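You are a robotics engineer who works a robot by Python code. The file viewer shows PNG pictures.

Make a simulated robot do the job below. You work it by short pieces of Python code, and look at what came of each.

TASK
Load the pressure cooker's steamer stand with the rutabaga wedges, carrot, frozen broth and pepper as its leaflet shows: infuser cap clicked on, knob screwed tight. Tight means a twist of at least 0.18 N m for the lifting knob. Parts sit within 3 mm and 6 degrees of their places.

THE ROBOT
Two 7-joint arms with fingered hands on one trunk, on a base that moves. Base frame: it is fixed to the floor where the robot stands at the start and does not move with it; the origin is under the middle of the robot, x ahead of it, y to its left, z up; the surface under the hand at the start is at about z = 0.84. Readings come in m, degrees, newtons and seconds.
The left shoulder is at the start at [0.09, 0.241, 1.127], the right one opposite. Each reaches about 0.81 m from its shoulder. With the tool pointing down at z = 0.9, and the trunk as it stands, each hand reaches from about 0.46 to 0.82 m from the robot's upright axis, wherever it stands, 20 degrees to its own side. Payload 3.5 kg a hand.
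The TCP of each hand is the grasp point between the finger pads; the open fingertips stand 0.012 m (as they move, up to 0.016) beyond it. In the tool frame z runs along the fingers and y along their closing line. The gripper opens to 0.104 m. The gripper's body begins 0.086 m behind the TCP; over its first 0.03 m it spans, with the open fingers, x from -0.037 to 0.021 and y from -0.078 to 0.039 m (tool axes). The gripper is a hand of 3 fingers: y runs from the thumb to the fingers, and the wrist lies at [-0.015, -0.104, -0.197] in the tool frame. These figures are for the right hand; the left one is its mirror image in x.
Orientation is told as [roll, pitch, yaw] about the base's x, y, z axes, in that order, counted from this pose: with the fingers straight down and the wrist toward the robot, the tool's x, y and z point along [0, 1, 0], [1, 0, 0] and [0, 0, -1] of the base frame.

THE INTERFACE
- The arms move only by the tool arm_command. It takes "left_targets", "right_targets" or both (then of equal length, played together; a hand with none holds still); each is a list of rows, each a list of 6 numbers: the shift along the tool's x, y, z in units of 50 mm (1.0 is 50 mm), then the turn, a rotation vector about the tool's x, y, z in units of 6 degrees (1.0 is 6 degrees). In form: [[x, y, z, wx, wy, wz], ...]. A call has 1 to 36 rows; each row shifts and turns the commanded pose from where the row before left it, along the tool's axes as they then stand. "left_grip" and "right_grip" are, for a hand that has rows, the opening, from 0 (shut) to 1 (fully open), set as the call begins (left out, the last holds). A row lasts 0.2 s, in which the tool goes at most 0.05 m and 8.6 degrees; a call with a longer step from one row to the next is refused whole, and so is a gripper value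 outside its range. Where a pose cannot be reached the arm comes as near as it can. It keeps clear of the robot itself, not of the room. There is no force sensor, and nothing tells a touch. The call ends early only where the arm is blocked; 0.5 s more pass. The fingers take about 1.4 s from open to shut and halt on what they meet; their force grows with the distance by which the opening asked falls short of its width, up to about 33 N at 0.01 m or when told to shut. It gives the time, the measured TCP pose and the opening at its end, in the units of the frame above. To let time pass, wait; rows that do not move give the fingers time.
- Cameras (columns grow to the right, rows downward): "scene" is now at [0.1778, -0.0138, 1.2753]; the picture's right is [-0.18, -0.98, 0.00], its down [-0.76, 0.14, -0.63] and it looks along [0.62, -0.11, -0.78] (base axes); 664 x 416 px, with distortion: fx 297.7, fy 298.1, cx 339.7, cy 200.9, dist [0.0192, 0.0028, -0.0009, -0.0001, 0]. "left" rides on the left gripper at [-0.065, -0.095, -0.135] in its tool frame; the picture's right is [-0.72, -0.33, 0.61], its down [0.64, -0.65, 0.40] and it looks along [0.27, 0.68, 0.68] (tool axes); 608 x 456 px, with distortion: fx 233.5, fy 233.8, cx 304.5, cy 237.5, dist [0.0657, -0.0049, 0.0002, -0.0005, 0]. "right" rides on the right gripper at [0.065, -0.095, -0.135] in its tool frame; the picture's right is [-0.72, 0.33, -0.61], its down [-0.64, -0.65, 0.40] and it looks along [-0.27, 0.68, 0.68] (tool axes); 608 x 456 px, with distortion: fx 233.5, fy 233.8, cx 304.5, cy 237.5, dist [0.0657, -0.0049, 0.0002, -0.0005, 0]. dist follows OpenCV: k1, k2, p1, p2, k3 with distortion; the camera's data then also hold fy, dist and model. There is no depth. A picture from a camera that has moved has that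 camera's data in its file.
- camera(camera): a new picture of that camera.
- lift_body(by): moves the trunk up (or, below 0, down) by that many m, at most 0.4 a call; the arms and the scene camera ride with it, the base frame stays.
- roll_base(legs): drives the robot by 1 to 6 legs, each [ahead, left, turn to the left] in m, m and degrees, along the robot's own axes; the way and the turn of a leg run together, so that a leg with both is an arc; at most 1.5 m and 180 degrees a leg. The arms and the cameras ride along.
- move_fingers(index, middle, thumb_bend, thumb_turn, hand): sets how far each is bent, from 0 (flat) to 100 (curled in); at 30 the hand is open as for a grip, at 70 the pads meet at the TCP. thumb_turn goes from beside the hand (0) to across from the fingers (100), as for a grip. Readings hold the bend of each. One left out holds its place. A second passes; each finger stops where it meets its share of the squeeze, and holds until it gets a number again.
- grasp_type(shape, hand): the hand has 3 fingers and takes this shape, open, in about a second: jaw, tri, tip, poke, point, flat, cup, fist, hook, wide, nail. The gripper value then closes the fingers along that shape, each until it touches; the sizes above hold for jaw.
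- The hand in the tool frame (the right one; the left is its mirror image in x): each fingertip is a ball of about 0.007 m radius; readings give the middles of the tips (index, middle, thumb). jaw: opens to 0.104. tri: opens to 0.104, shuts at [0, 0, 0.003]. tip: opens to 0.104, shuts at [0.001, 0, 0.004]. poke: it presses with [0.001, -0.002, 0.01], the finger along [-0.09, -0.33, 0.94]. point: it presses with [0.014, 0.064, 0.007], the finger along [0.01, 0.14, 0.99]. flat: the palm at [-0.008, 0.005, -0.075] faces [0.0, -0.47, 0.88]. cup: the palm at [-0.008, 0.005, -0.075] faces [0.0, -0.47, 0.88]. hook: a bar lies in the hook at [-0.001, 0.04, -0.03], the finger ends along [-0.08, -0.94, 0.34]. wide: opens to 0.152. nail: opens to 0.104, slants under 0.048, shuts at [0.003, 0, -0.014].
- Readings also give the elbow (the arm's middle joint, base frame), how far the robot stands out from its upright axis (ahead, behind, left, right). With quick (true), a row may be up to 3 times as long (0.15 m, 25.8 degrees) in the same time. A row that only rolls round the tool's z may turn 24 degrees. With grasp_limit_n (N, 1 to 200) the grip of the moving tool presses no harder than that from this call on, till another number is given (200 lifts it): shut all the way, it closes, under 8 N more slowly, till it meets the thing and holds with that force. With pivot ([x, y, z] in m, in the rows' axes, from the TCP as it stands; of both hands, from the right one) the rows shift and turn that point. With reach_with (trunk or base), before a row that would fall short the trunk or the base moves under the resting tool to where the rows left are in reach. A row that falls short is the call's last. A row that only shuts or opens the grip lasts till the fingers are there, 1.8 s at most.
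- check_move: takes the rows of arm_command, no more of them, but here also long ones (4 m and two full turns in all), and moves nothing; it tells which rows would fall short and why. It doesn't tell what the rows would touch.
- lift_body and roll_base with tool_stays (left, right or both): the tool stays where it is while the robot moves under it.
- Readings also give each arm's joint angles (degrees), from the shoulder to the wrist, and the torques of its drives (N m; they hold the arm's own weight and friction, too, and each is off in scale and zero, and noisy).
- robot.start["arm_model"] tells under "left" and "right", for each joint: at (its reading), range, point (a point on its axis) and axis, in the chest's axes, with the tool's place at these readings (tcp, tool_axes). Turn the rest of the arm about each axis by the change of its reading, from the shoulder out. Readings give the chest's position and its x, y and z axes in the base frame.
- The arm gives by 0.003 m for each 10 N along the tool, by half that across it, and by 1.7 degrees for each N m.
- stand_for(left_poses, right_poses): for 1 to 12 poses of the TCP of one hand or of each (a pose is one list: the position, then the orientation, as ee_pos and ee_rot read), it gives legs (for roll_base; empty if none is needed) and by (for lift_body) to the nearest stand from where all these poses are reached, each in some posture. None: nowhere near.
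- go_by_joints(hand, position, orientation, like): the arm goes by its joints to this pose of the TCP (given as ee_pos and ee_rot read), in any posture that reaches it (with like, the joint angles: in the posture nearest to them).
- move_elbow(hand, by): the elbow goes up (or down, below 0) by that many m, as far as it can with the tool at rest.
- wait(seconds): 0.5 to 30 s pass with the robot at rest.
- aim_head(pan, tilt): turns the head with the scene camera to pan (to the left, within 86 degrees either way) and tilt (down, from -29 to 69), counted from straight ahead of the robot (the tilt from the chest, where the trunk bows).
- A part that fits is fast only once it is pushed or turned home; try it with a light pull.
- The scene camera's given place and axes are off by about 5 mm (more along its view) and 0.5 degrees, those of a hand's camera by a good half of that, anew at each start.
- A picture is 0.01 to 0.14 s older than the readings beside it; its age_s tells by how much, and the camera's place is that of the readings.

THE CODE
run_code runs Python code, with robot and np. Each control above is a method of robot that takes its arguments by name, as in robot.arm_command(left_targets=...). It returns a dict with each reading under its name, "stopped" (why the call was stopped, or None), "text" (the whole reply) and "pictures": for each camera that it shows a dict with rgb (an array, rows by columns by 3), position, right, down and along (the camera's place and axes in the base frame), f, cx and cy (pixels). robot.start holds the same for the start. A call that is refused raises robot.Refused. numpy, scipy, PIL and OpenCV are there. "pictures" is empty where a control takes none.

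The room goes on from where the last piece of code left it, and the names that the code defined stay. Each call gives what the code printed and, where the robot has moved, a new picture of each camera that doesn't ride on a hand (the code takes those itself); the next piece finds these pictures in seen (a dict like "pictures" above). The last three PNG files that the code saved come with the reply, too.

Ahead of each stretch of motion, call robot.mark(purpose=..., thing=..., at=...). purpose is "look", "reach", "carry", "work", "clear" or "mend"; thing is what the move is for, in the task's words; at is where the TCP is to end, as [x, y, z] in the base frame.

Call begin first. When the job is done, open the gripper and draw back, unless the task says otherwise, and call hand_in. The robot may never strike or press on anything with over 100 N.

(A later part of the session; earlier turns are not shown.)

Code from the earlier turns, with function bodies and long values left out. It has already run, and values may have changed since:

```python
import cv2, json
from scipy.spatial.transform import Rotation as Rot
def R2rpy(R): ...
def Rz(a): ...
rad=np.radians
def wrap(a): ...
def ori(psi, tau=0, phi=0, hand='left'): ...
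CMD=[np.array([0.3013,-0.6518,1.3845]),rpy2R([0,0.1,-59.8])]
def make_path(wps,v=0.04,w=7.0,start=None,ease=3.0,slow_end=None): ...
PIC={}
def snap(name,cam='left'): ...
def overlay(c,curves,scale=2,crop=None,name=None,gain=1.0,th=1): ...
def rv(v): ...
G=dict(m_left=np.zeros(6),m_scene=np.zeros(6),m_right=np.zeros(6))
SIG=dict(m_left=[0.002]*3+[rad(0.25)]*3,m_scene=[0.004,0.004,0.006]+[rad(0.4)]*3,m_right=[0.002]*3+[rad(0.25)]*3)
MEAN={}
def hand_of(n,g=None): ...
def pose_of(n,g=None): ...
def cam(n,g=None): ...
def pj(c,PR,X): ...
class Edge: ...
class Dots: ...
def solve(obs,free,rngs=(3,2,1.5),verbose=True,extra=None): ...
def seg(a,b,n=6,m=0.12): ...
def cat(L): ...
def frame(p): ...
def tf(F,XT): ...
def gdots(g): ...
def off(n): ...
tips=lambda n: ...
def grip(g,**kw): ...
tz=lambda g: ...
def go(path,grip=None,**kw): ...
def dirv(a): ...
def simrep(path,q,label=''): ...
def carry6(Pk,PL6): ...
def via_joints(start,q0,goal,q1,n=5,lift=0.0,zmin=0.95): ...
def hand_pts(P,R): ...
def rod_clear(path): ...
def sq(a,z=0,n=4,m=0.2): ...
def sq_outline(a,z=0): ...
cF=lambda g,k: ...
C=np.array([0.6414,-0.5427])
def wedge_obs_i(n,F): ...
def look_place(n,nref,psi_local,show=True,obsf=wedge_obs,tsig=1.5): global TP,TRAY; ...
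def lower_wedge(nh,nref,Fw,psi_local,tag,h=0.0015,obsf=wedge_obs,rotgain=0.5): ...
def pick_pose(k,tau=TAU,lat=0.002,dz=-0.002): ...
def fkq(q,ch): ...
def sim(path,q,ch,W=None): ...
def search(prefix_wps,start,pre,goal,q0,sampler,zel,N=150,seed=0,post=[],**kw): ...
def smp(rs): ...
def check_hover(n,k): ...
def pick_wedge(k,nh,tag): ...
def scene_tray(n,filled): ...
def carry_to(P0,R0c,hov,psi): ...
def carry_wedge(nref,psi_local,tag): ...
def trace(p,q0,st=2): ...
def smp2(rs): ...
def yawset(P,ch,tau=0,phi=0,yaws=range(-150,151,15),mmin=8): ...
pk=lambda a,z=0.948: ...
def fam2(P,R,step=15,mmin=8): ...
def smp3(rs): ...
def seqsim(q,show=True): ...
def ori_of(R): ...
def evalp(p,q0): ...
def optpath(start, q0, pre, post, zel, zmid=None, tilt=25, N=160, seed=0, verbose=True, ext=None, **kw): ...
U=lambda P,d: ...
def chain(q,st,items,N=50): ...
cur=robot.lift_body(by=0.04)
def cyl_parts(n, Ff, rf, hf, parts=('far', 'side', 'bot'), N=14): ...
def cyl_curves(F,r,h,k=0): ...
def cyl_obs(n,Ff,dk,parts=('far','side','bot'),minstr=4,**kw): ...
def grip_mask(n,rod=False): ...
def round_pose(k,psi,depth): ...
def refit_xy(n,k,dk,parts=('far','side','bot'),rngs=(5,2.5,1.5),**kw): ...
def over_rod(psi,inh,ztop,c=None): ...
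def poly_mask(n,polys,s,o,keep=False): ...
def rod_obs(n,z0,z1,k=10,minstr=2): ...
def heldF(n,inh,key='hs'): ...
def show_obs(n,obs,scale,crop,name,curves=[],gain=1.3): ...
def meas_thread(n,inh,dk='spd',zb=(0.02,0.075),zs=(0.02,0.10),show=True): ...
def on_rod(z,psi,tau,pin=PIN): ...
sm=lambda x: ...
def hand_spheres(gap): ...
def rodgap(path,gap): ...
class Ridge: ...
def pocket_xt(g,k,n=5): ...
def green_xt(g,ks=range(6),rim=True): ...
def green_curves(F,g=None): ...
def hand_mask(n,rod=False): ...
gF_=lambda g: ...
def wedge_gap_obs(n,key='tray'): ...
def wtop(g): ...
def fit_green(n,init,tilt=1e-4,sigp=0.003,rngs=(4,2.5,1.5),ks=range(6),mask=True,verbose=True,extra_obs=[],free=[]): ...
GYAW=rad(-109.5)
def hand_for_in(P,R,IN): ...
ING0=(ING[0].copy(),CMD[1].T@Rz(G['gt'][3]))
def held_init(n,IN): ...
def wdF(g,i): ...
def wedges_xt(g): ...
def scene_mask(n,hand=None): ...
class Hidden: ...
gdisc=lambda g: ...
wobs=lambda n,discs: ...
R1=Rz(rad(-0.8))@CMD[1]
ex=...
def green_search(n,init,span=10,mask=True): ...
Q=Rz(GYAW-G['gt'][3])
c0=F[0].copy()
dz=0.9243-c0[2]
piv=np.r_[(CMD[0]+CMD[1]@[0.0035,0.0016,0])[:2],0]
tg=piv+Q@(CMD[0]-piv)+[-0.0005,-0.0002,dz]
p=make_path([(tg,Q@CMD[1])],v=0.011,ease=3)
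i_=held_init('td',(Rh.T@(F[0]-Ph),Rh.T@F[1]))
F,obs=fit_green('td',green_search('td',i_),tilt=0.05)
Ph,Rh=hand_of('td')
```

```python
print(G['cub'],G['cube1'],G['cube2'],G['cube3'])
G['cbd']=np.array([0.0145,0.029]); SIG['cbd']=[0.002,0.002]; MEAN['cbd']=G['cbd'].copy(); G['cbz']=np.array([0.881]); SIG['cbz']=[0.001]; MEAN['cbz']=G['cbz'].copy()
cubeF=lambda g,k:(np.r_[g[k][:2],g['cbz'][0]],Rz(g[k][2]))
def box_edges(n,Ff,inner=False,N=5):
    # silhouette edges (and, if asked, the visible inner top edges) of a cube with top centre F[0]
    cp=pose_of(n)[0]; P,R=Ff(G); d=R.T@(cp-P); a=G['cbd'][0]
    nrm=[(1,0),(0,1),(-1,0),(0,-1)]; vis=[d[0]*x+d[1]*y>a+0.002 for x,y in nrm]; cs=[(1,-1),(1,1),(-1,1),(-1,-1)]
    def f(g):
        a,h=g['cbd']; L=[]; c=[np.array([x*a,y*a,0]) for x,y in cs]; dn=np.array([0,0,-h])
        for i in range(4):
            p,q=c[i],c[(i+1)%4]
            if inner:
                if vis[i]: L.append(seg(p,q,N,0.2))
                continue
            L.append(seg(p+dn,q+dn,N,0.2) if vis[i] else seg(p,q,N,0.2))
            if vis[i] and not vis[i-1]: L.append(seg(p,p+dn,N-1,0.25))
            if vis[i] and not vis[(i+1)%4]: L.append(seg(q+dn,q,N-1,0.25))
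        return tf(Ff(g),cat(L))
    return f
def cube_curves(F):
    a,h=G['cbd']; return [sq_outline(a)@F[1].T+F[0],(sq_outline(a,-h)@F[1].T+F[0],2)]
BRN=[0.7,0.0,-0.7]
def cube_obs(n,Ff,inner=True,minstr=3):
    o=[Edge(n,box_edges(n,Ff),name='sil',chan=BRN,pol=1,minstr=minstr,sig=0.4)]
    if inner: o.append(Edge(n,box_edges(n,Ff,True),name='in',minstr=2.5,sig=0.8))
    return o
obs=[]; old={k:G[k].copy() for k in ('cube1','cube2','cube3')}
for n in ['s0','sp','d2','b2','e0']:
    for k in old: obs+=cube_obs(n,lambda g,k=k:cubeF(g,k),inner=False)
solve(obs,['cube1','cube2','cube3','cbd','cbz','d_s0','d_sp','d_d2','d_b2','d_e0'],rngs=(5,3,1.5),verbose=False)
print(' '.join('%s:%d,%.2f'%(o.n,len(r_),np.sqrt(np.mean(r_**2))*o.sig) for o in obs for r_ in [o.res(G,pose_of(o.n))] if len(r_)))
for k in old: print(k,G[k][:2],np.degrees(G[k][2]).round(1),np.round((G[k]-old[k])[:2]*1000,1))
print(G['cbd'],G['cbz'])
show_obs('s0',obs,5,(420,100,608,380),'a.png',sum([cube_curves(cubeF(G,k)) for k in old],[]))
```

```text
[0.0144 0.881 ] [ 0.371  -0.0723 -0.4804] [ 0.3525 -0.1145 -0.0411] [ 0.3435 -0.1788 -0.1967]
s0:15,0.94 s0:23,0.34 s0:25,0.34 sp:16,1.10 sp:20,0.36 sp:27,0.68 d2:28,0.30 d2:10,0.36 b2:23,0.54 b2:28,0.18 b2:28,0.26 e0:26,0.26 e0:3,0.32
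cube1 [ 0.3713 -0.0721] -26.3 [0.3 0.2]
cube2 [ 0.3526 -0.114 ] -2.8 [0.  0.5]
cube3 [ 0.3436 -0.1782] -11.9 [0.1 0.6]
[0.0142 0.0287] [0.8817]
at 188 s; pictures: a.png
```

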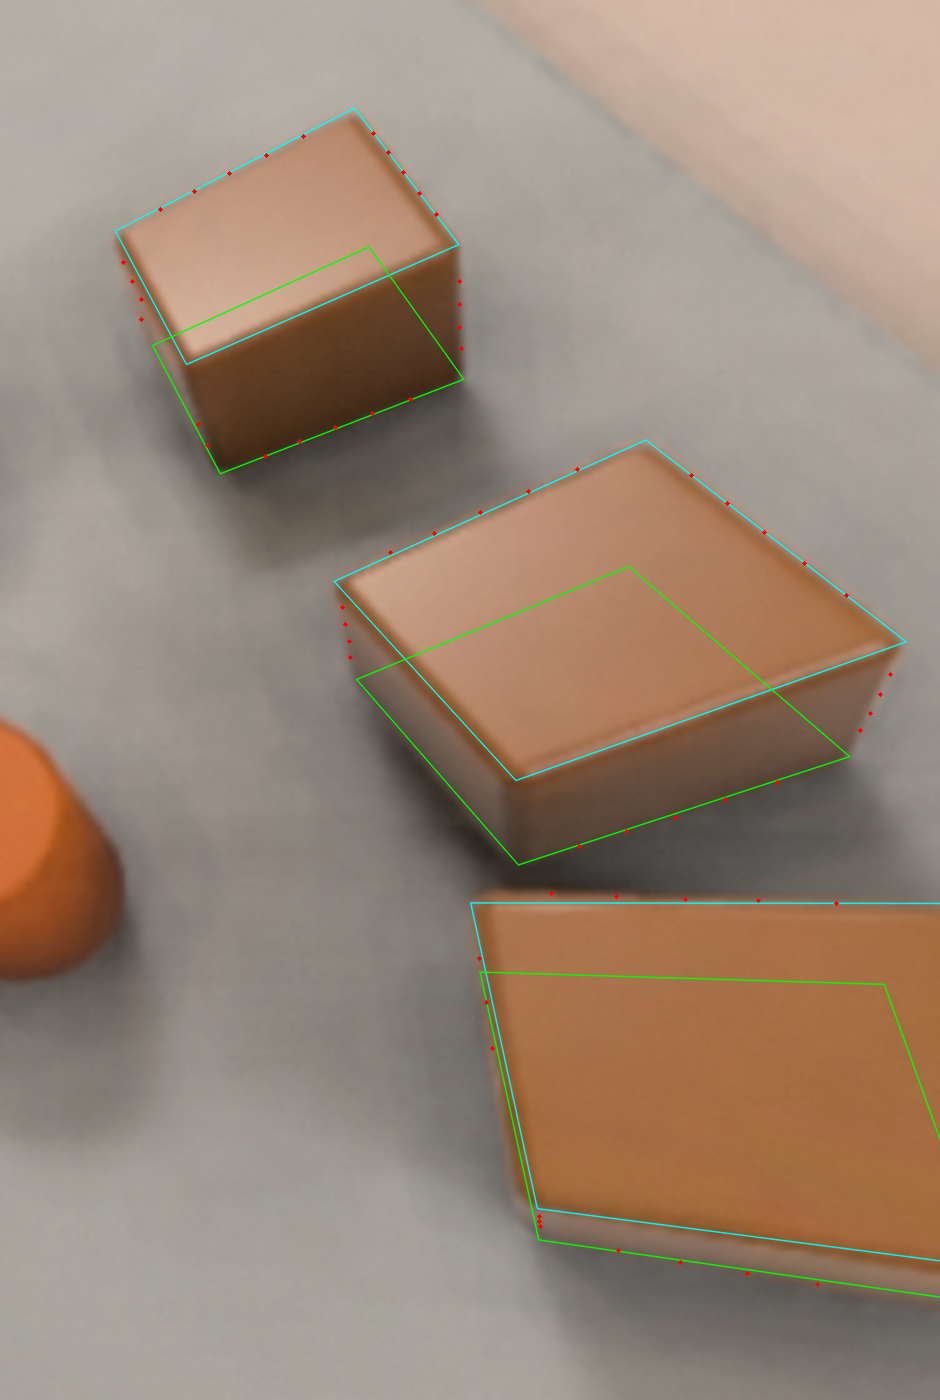

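```python
def cube_pose(k,psi,tau,cd=0.0075):
    # the pads' middle sits cd under the cube's top
    a=np.degrees(G[k][2]); a=a+90*np.round((psi-a)/90); R=ori(a,tau); return np.r_[G[k][:2],G['cbz'][0]-cd]-R@[0.0015,0.0,0.004],R
P0,R0c=CMD[0].copy(),CMD[1].copy(); Pp,Rp=cube_pose('cube1',-26,18); H=(Pp+[0,0.004,0.04],Rp)
p,qe=optpath((P0,R0c),cur['left_joint angles'],[(P0+[0,0,0.045],R0c),(P0+[0.002,0.02,0.074],R0c)],[H],1.06,zmid=(1.02,0.965),N=300,ext=[(Pp,Rp)],v=0.04)
print(rodgap(p[:10],0.04)); simrep(p,cur['left_joint angles'],'to cube1'); Q=trace(p,cur['left_joint angles'],3)
```

```text
cost 31.7 rows 22 [-50.   7.  64. 125.  84. -74. -32.] m16 step 14 leaf 0.187 Ez 1.079 [  0   5  -1   8   0   1   9 -15   3  -6]
[ 15  15  12  12  34  60  93 129 167 204]
to cube1 22 rows end [-50.   7.  64. 125.  84. -74. -32.] margin 16 (j1) err 0.000 arm-leaflet 0.186 hand-leaflet 0.150 elbow zmin 1.09 elbow r 0.36 min|j6| 71
0 [ 0.639 -0.541  0.964] [  0.   0. -89.] [ 58.  24. -35.  61.  66. -73. -41.] E [ 0.46 -0.24  1.13] err 0.000
3 [ 0.639 -0.505  1.031] [ -0.  -0. -89.] [ 60.  30. -32.  72.  69. -82. -35.] E [ 0.47 -0.21  1.14] err 0.000
6 [ 0.59  -0.399  1.026] [ -9.  -1. -77.] [ 39.  48. -19.  98.  78. -81. -18.] E [ 0.43 -0.09  1.12] err 0.000
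9 [ 0.538 -0.294  1.016] [-14.   1. -68.] [  3.  65.   7. 113.  90. -72. -13.] E [0.37 0.02 1.15] err 0.000
12 [ 0.498 -0.187  0.988] [-14.   3. -66.] [-28.  54.  40. 116.  91. -81. -26.] E [0.28 0.06 1.13] err 0.000
15 [ 0.438 -0.101  0.949] [-15.   4. -57.] [-43.  35.  56. 118.  89. -84. -36.] E [0.17 0.05 1.11] err 0.000
18 [ 0.391 -0.072  0.927] [-17.   1. -36.] [-48.  16.  62. 123.  86. -78. -34.] E [0.08 0.01 1.1 ] err 0.000
21 [ 0.371 -0.068  0.918] [-18.   0. -26.] [-50.   7.  64. 125.  84. -74. -32.] E [ 0.04 -0.01  1.09] err 0.000
21 [ 0.371 -0.068  0.918] [-18.   0. -26.] [-50.   7.  64. 125.  84. -74. -32.] E [ 0.04 -0.01  1.09] err 0.000
at 188 s; pictures: none, as the robot has not moved
```

```python
robot.mark(purpose='clear',thing='green tray',at=list(map(float,P0+[0,0,0.07])))
grip(0.42,grasp_limit_n=200); snap('tr')
F,obs=fit_green('tr',green_search('tr',G['gt']),tilt=0.05,verbose=False); GT=G['gt'].copy()
robot.mark(purpose='reach',thing='frozen broth cube',at=list(map(float,Pp)))
go(p); snap('k0'); snap('k0s','scene'); grip_mask('k0')
def refit_cube(n,k,rngs=(5,2.5,1.5)):
    old=G[k].copy(); o=cube_obs(n,lambda g:cubeF(g,k)); SIG[k]=[0.004,0.004,rad(4)]; MEAN[k]=old.copy(); solve(o,[k],rngs=rngs,verbose=False); SIG.pop(k)
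    r_=o[0].res(G,pose_of(n))*0.4; rms=np.sqrt(np.mean(r_**2)); print(k,'shift mm',np.round((G[k]-old)[:2]*1000,1),'deg %.1f'%np.degrees(G[k][2]-old[2]),'n',len(r_),'rms %.2f'%rms); return len(r_),rms,o
nn,rms,o=refit_cube('k0','cube1')
show_obs('k0',o,7,(250,210,430,370),'a.png',cube_curves(cubeF(G,'cube1'))+cube_curves(cubeF(G,'cube2'))+tips('k0'))
overlay(cam('k0s'),green_curves(frame(GT)),7,(470,140,620,280),'b.png',gain=1.3)
```

```text
t 189.2 stopped None pos [ 0.6372 -0.5408  0.9579] dP(mm) [-1.4  0.1  0.4] dR [0.2  0.2  0.18] gap 0.0438 bend [53.0, 53.0, 54.0, 100.0]
   q [57.5, 23.3, -35.1, 60.7, 65.7, -72.2, -41.6] elbow [0.4531, -0.2419, 1.1265] chest z 1.279 tq [13.18, 1.31, 4.86, 3.15, 0.54, 0.34, 0.02]
green centre [ 0.6412 -0.5424  0.9225] yaw -111.3 tilt [-0.24 -0.07]
t 193.9 stopped None pos [ 0.3693 -0.0681  0.918 ] dP(mm) [-1.9  0.2 -0.5] dR [ 0.18 -0.09 -0.13] gap 0.0437 bend [54.0, 53.0, 53.0, 100.0]
   q [-49.4, 7.0, 63.9, 125.2, 83.9, -73.8, -31.9] elbow [0.0384, -0.0148, 1.092] chest z 1.279 tq [-4.61, 2.65, 4.29, 2.63, 0.58, 0.36, -0.05]
cube1 shift mm [-0.  -0.9] deg -2.6 n 17 rms 0.18
at 194 s; pictures: scene, a.png, b.png
```

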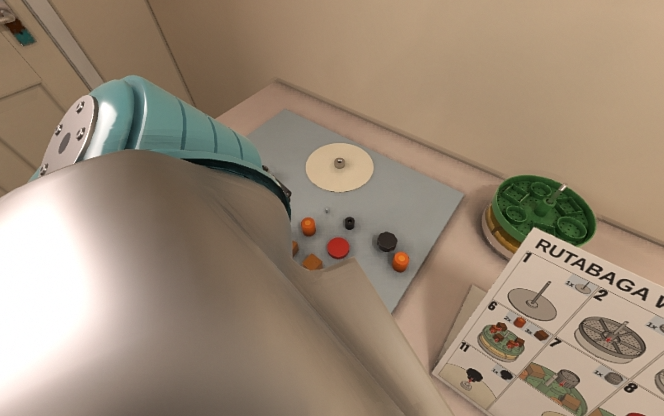

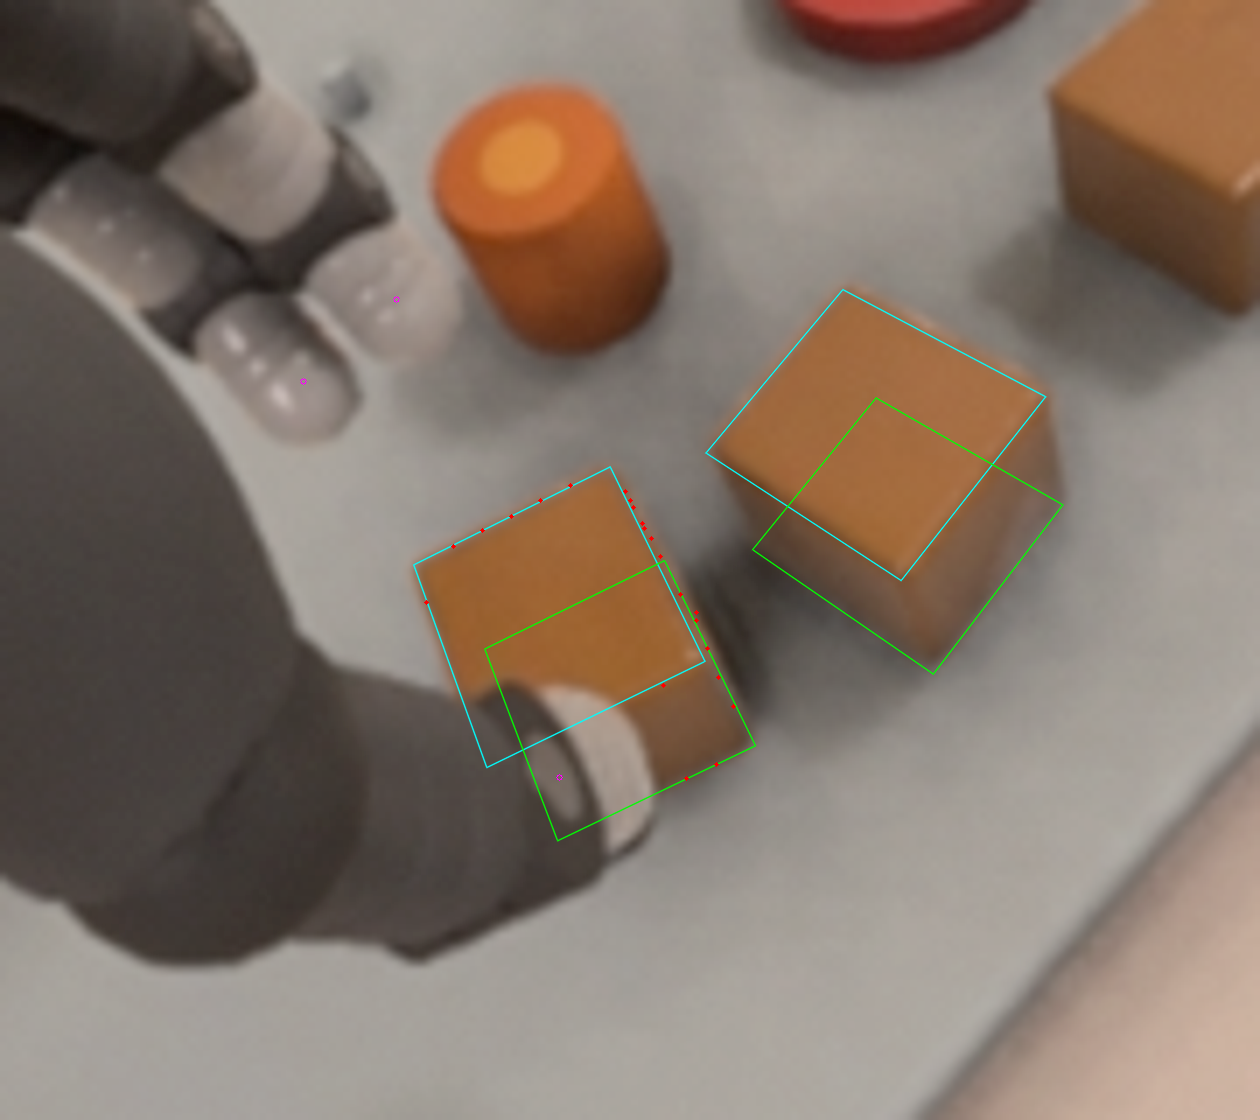

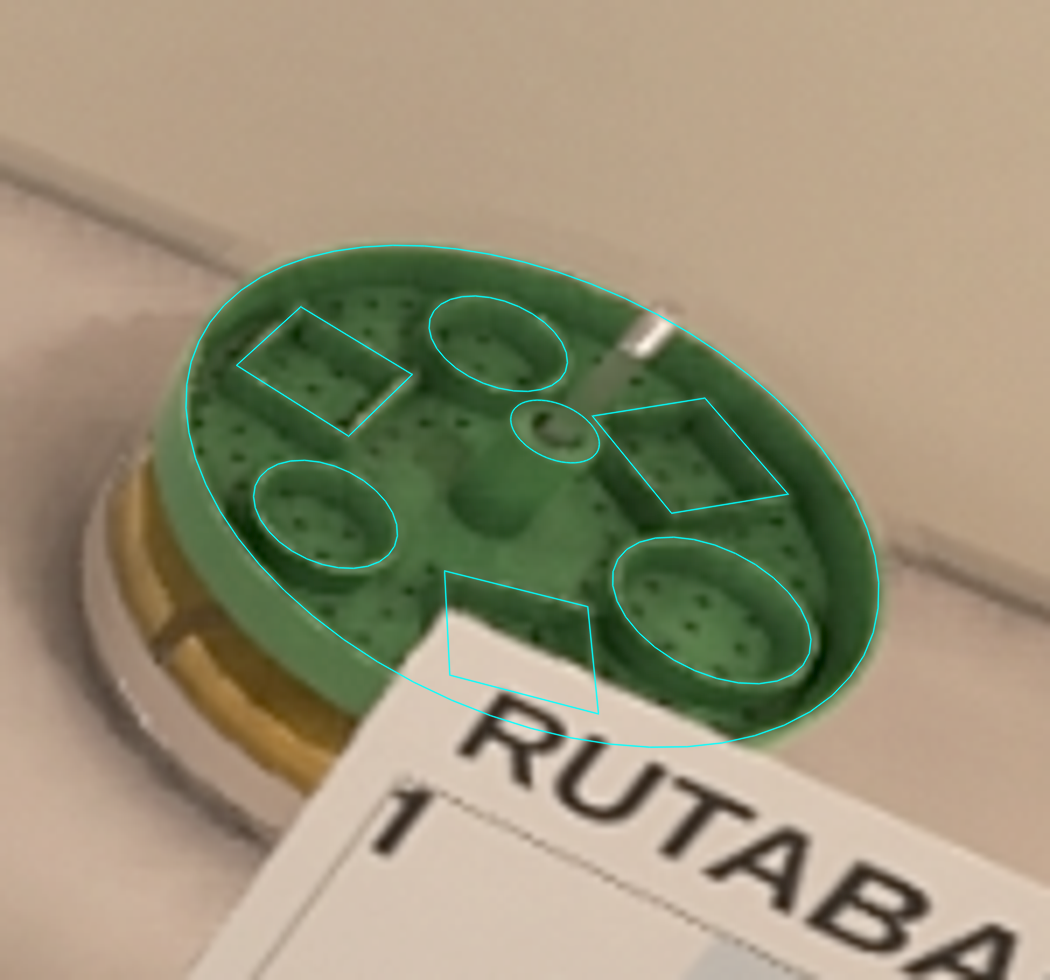

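```python
def pick_cube(k,nh,tag,psi,tau,force=12):
    global INC
    Pp,Rp=cube_pose(k,psi,tau); dP,dR=off(nh)
    robot.mark(purpose='reach',thing='frozen broth cube',at=list(map(float,Pp)))
    go(make_path([(Pp+0.6*dP,Rp)],v=0.018)); n=tag+'p'; snap(n); grip_mask(n); nn,rms,o=refit_cube(n,k)
    e=cube_pose(k,psi,tau)[0]-hand_of(n)[0]; print('grasp offset mm',np.round(e*1000,1))
    show_obs(n,o,8,(250,220,400,360),'a.png',cube_curves(cubeF(G,k))+tips(n))
    if nn<10 or rms>0.7 or np.linalg.norm(e)>0.003: raise RuntimeError('look first')
    grip(0,grasp_limit_n=force); n=tag+'g'; snap(n); grip_mask(n); print(cur['left_fingertips']); nn,rms,o=refit_cube(n,k,rngs=(3.5,2,1.5))
    Ph,Rh=hand_of(n); P,R=cubeF(G,k); a=np.degrees(G[k][2]); R=Rz(rad(a+90*np.round((psi-a)/90))); INC=(Rh.T@(P-Ph),Rh.T@R); print('in hand',INC[0],'yaw in hand %.1f'%wrap(np.degrees(np.arctan2(R[1,0],R[0,0]))-R2rpy(Rh)[2]))
    show_obs(n,o,8,(250,220,400,360),'b.png',cube_curves((P,R))+tips(n))
    if not 0.018<cur['left_finger_gap']<0.034: raise RuntimeError('gap')
G['cube1'][2]=rad(-28.2)
pick_cube('cube1','k0','k',-28,18)
```

```text
t 195.2 stopped None pos [ 0.3705 -0.0734  0.8769] dP(mm) [-1.3 -0.1 -1.7] dR [ 0.  -0.   0.2] gap 0.0437 bend [54.0, 53.0, 53.0, 100.0]
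   q [-46.8, 6.3, 58.6, 119.8, 80.9, -71.4, -37.7] elbow [0.0448, -0.0244, 1.0772] chest z 1.2789 tq [-5.08, 2.28, 4.78, 3.11, 0.63, 0.3, 0.08]
cube1 shift mm [-0.2  0. ] deg 0.2 n 16 rms 0.35
grasp offset mm [0.3 0.5 0. ]
t 196.6 stopped None pos [ 0.3703 -0.0732  0.8771] dP(mm) [-1.5  0.1 -1.5] dR [ 0.  -0.   0.2] gap 0.0277 bend [61.0, 60.0, 60.0, 100.0]
   q [-46.8, 6.3, 58.7, 119.9, 80.9, -71.4, -37.7] elbow [0.0448, -0.0244, 1.0772] chest z 1.2789 tq [-5.18, 3.16, 4.52, 3.02, 0.67, 0.23, 0.0]
[[-0.0051, 0.0195, 0.0038], [0.0117, 0.0193, 0.0031], [-0.0011, -0.0198, 0.0027]]
cube1 shift mm [-0.1  0.1] deg 0.9 n 16 rms 0.30
in hand [-0.0002 -0.0001 -0.0031] yaw in hand 1.0
at 197 s; pictures: scene, a.png, b.png
```

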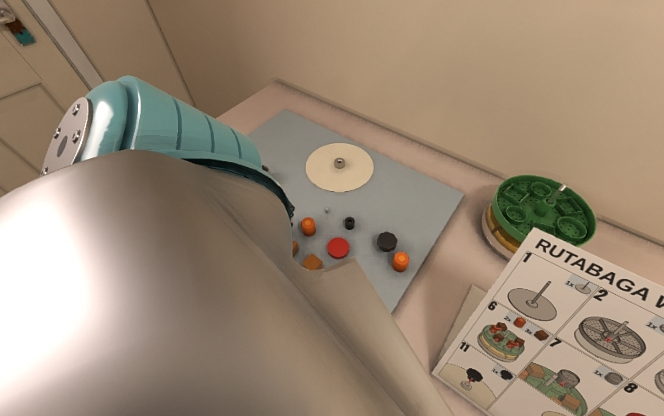

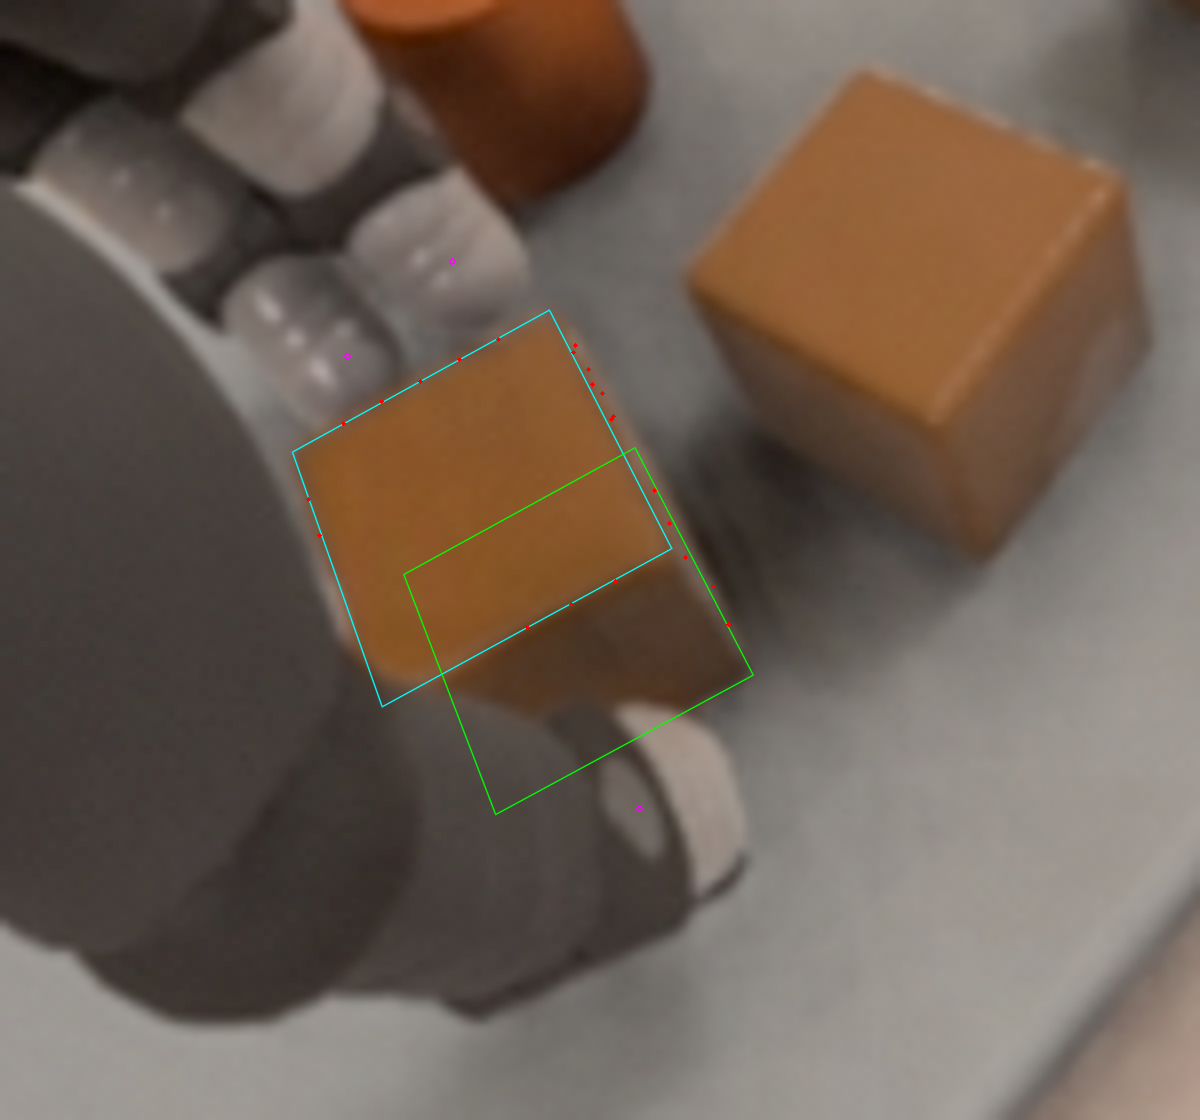

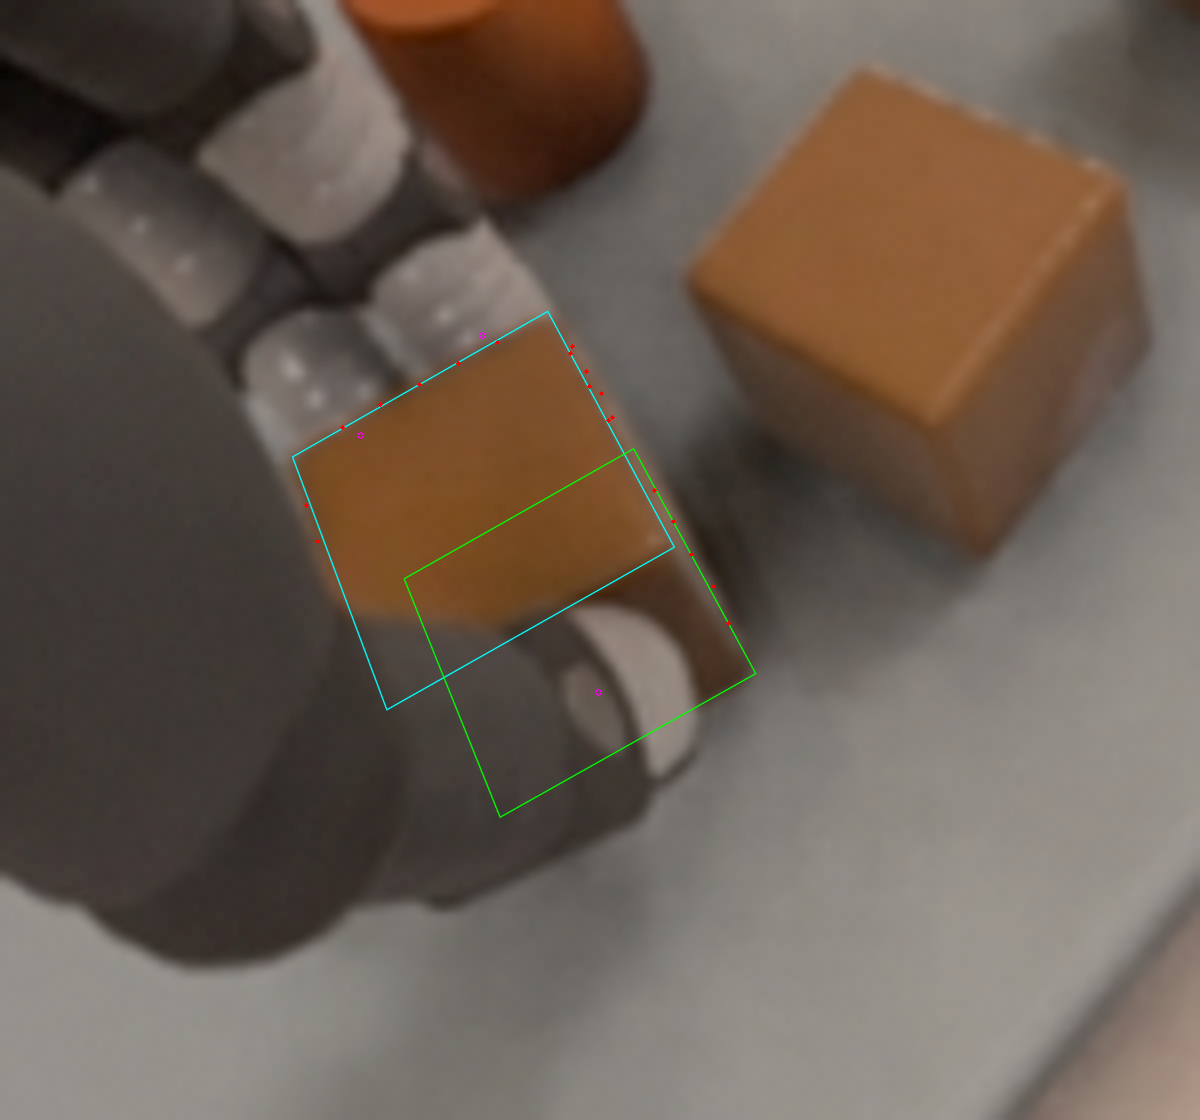

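```python
def pocket_frame(F,k,h,psi=None):
    # frame at height h over the floor of pocket k; x axis turned by quarter turns to lie nearest to psi
    az=np.degrees(np.arctan2(F[1][1,0],F[1][0,0]))+60*k; t=0 if psi is None else 90*np.round(wrap(psi-az)/90)
    return F[0]+F[1]@(G['gs'][0]*dirv(60*k)+[0,0,h]),F[1]@Rz(rad(60*k+t))
def carry_item(hov,app,zel,thing,N=200,tilt=15,zmid=(0.965,0.995),gap=0.03,v=0.04,lift=0.048):
    P0,R0c=CMD[0].copy(),CMD[1].copy()
    p,qe=optpath((P0,R0c),cur['left_joint angles'],[(P0+[0.003,-0.001,lift],R0c)],[(hov[0]+a,hov[1]) for a in app]+[hov],zel,zmid=zmid,N=N,tilt=tilt,v=v)
    g_=rodgap(p,gap); print('rod gap',g_[-9:],'z',np.round([a[0][2] for a in p],3)); simrep(p,cur['left_joint angles'],'carry'); assert qe[1]<55 and g_.min()>5
    robot.mark(purpose='carry',thing=thing,at=list(map(float,hov[0]-[0,0,0.018]))); return p
def held_cube(n,sigp=0.0008,sigr=1.5,ns=None):
    G['held']=np.zeros(6); SIG['held']=[sigp]*3+[rad(sigr)]*3
    def F(g):
        Ph,Rh=hand_of(n,g); R0_=Rh@INC[1]; c=np.array([0,0,-0.0075]); R=rv(g['held'][3:])@R0_; return Ph+Rh@INC[0]+R0_@c+g['held'][:3]-R@c,R
    return F
def rel_pocket(Fc,Ft,k,h,psi=None):
    Pk,Rk=pocket_frame(Ft,k,0,psi); bot=Fc[0]-h*Fc[1][:,2]; d=Rk.T@(bot-Pk); a=np.degrees(Rot.from_matrix(Rk.T@Fc[1]).as_rotvec())
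    print('bottom vs pocket (world) mm',np.round((bot-Pk)*1000,1),'deg',np.round(a,1)); return bot-Pk,a
def look_cube(tag,k,psi,ks=range(6),hide=[]):
    global GT
    n,ns=tag,tag+'s'; hand_mask(n,rod=True); Fh=held_cube(n); m0=PIC[n]['mask'].copy()
    for Fi,a,h in hide+[(Fh(G),0.017,0.030)]:
        X=np.vstack([sq_outline(a,0.001),sq_outline(a,-h)])@Fi[1].T+Fi[0]; cv2.fillConvexPoly(PIC[n]['mask'],cv2.convexHull(np.round(pj(PIC[n],pose_of(n),X)).astype(np.int32)),0)
    i_=GT.copy(); F,obs=fit_green(n,green_search(n,i_,6,mask=False),tilt=0.03,mask=False,ks=ks,verbose=False,sigp=0.002); GT=G['gt'].copy()
    print([(o.name,len(r_),round(float(np.sqrt(np.mean(r_**2))*o.sig),2)) for o in obs for r_ in [o.res(G,pose_of(n))] if len(r_)])
    grip_mask(n,rod=True); o=cube_obs(n,Fh)
    if ns in PIC and PIC[ns].get('use'):
        scene_mask(ns,n); o+=cube_obs(ns,Fh,inner=False)
    solve(o,['held'],rngs=(3,2,1.5),verbose=False); Fc=Fh(G)
    print('held: slip mm',np.round(G['held'][:3]*1000,1),'deg',np.round(np.degrees(G['held'][3:]),1),[(len(r_),round(float(np.sqrt(np.mean(r_**2))*x.sig),2)) for x in o for r_ in [x.res(G,pose_of(x.n))] if len(r_)])
    rel_pocket(Fc,F,k,0.0297,psi)
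    show_obs(n,obs+o,6,(240,210,460,410),'a.png',green_curves(F)+cube_curves(Fc))
    if ns in PIC: overlay(cam(ns),green_curves(F)+cube_curves(Fc),8,(480,140,620,260),'b.png',gain=1.3)
    return F,Fc
hov=hand_for_in(*pocket_frame(frame(np.r_[C,0.9225,GT[3]]),3,0.0297+0.019,-21),INC); print(hov[0],R2rpy(hov[1]))
p=carry_item(hov,[np.array([0.002,0.035,0.018])],1.08,'frozen broth cube')
go(p); snap('kh'); snap('khs','scene'); print(cur['left_fingertips'])
F,Fc=look_cube('kh',3,-21); print(off('kh')[0])
```

```text
[ 0.6614 -0.4914  0.9682] [-17.9225   0.0164 -22.2125]
cost 21.0 rows 18 [ 38.  25. -17.  88.  30. -73.  33.] m14 step 9 leaf 0.185 Ez 1.061 [ 1  2 -7  1  0  1  0 -5  0  2]
rod gap [226 190 157 131 109  85  59  45  41] z [0.885 0.904 0.935 0.948 0.955 0.96  0.968 0.976 0.984 0.991 0.995 0.995 0.994 0.992 0.989 0.982 0.972 0.968]
carry 18 rows end [ 38.  25. -17.  88.  30. -73.  33.] margin 14 (j4) err 0.000 arm-leaflet 0.181 hand-leaflet 0.141 elbow zmin 1.06 elbow r 0.35 min|j6| 72
t 200.6 stopped None pos [ 0.6594 -0.4933  0.9683] dP(mm) [-2.  -1.9  0.1] dR [-0.    0.2  -0.39] gap 0.0263 bend [60.0, 60.0, 60.0, 100.0]
   q [37.9, 24.2, -16.6, 88.3, 29.2, -73.8, 32.4] elbow [0.4085, -0.1938, 1.0618] chest z 1.2794 tq [10.93, 2.45, 4.3, 3.9, 0.01, 0.67, 0.04]
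[[-0.0063, 0.0197, 0.0042], [0.0117, 0.0193, 0.0031], [-0.0005, -0.0197, 0.0031]]
green centre [ 0.6414 -0.5427  0.922 ] yaw -111.2 tilt [-0.26 -0.2 ]
[('ridge', 88, 0.23), ('rim', 43, 0.69), ('dots', 174, 0.42)]
held: slip mm [-0.8 -0.3  0.2] deg [ 1.8 -0.9  0.1] [(16, 0.54), (5, 0.66)]
bottom vs pocket (world) mm [-2.3 -1.7 20.6] deg [ 2.1  0.2 -0.3]
[ 0.0019  0.002  -0.0007]
at 201 s; pictures: scene, a.png, b.png
```

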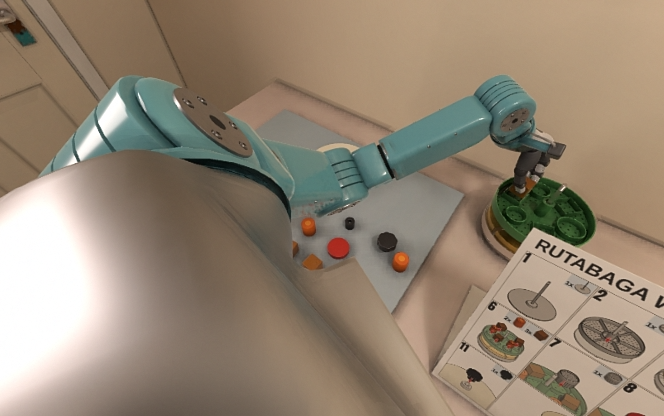

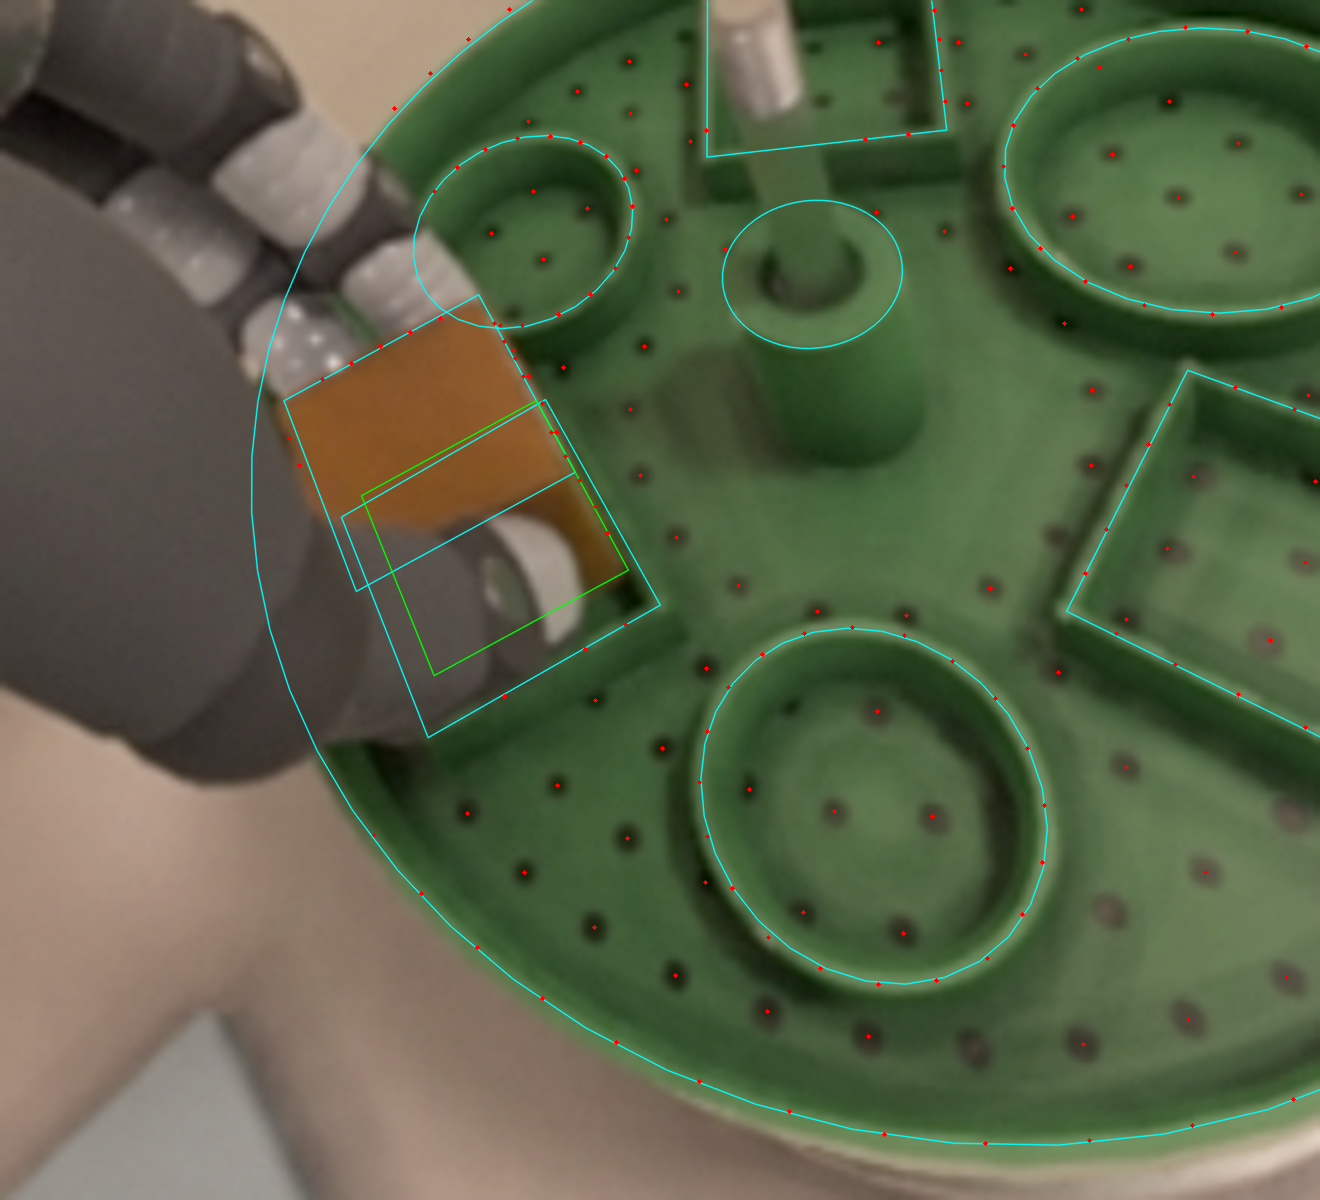

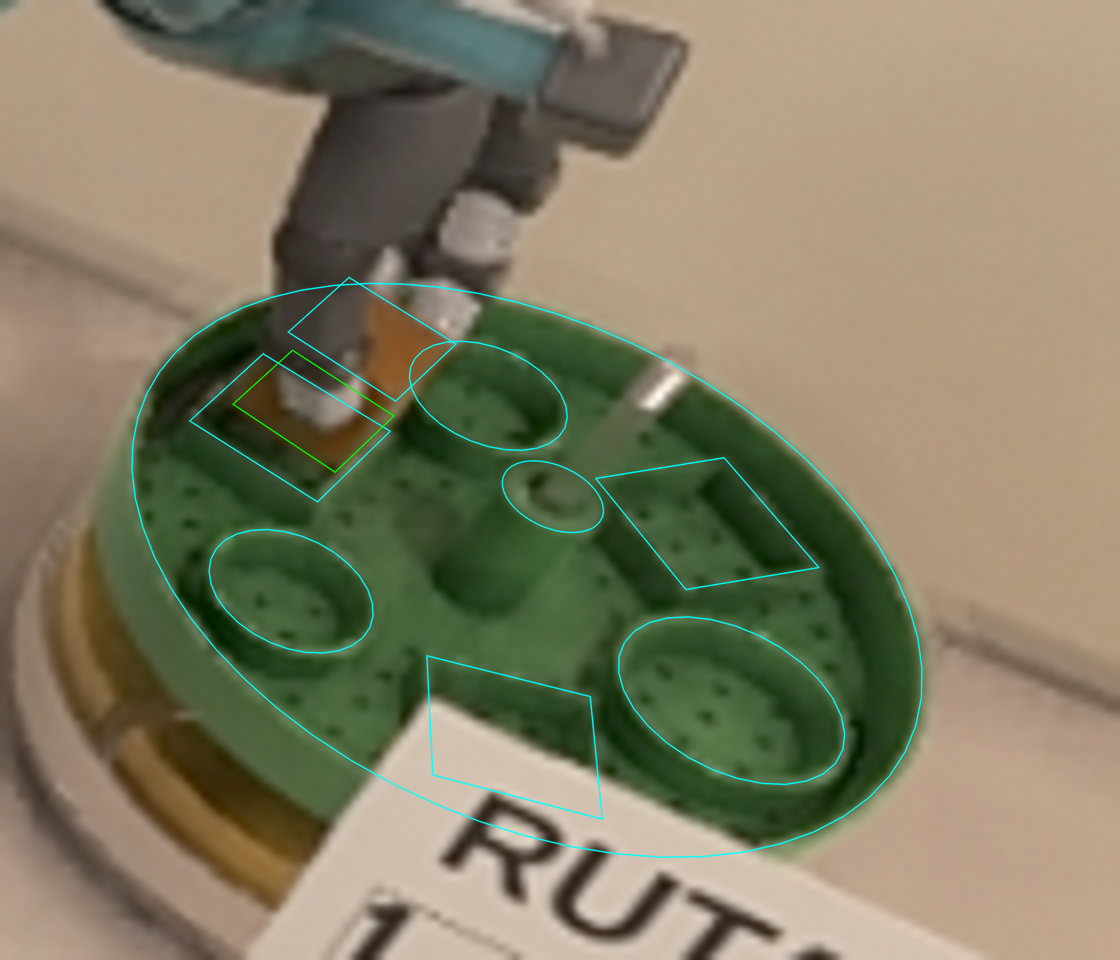

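```python
def lower_item(nh,Fc,Ft,k,h,psi=None,keep=0.35,clear=0.0006,rotgain=0.6,square=True):
    Pk,Rk=pocket_frame(Ft,k,0,psi); bot=Fc[0]-h*Fc[1][:,2]
    w=Rot.from_matrix(Rk@Fc[1].T).as_rotvec()
    if not square: w=np.cross(Fc[1][:,2],Rk[:,2])
    Q=rv(rotgain*w); Ph,Rh=hand_of(nh); Pn=Pk+[0,0,clear]+Q@(Ph-bot); o=off(nh)[0]
    tg=Pn+o*np.array([1-keep,1-keep,0.3]); print('correction mm',np.round((tg-CMD[0])*1000,1)); assert np.linalg.norm((tg-CMD[0])[:2])<0.007
    go(make_path([(np.r_[tg[:2],CMD[0][2]-0.004],Q@CMD[1]),(tg,Q@CMD[1])],v=0.007,ease=2))
lower_item('kh',Fc,F,3,0.0297,-21); snap('kd'); snap('kds','scene'); print(cur['left_fingertips'])
F,Fc=look_cube('kd',3,-21); print(off('kd')[0])
```

```text
correction mm [  1.8   1.5 -19.5]
t 201.9 stopped None pos [ 0.6617 -0.4907  0.9493] dP(mm) [-1.6 -0.9  0.6] dR [ 0.13  0.1  -0.16] gap 0.0263 bend [60.0, 60.0, 60.0, 100.0]
   q [35.9, 24.0, -15.9, 86.2, 29.7, -69.7, 31.3] elbow [0.4011, -0.1899, 1.0532] chest z 1.2794 tq [10.05, 2.23, 3.98, 3.37, -0.06, 0.52, -0.05]
[[-0.0063, 0.0197, 0.0042], [0.0117, 0.0193, 0.0031], [-0.0005, -0.0197, 0.0031]]
green centre [ 0.6421 -0.5424  0.9221] yaw -111.6 tilt [-0.56 -0.12]
[('ridge', 92, 0.27), ('rim', 42, 0.72), ('dots', 164, 0.45)]
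held: slip mm [-0.9 -0.5  0.2] deg [ 1.6 -0.8  0.8] [(16, 0.59), (5, 0.61)]
bottom vs pocket (world) mm [-0.3  0.7  1. ] deg [1.1 0.1 1.2]
[ 0.0004  0.0003 -0.0004]
at 202 s; pictures: scene, a.png, b.png
```

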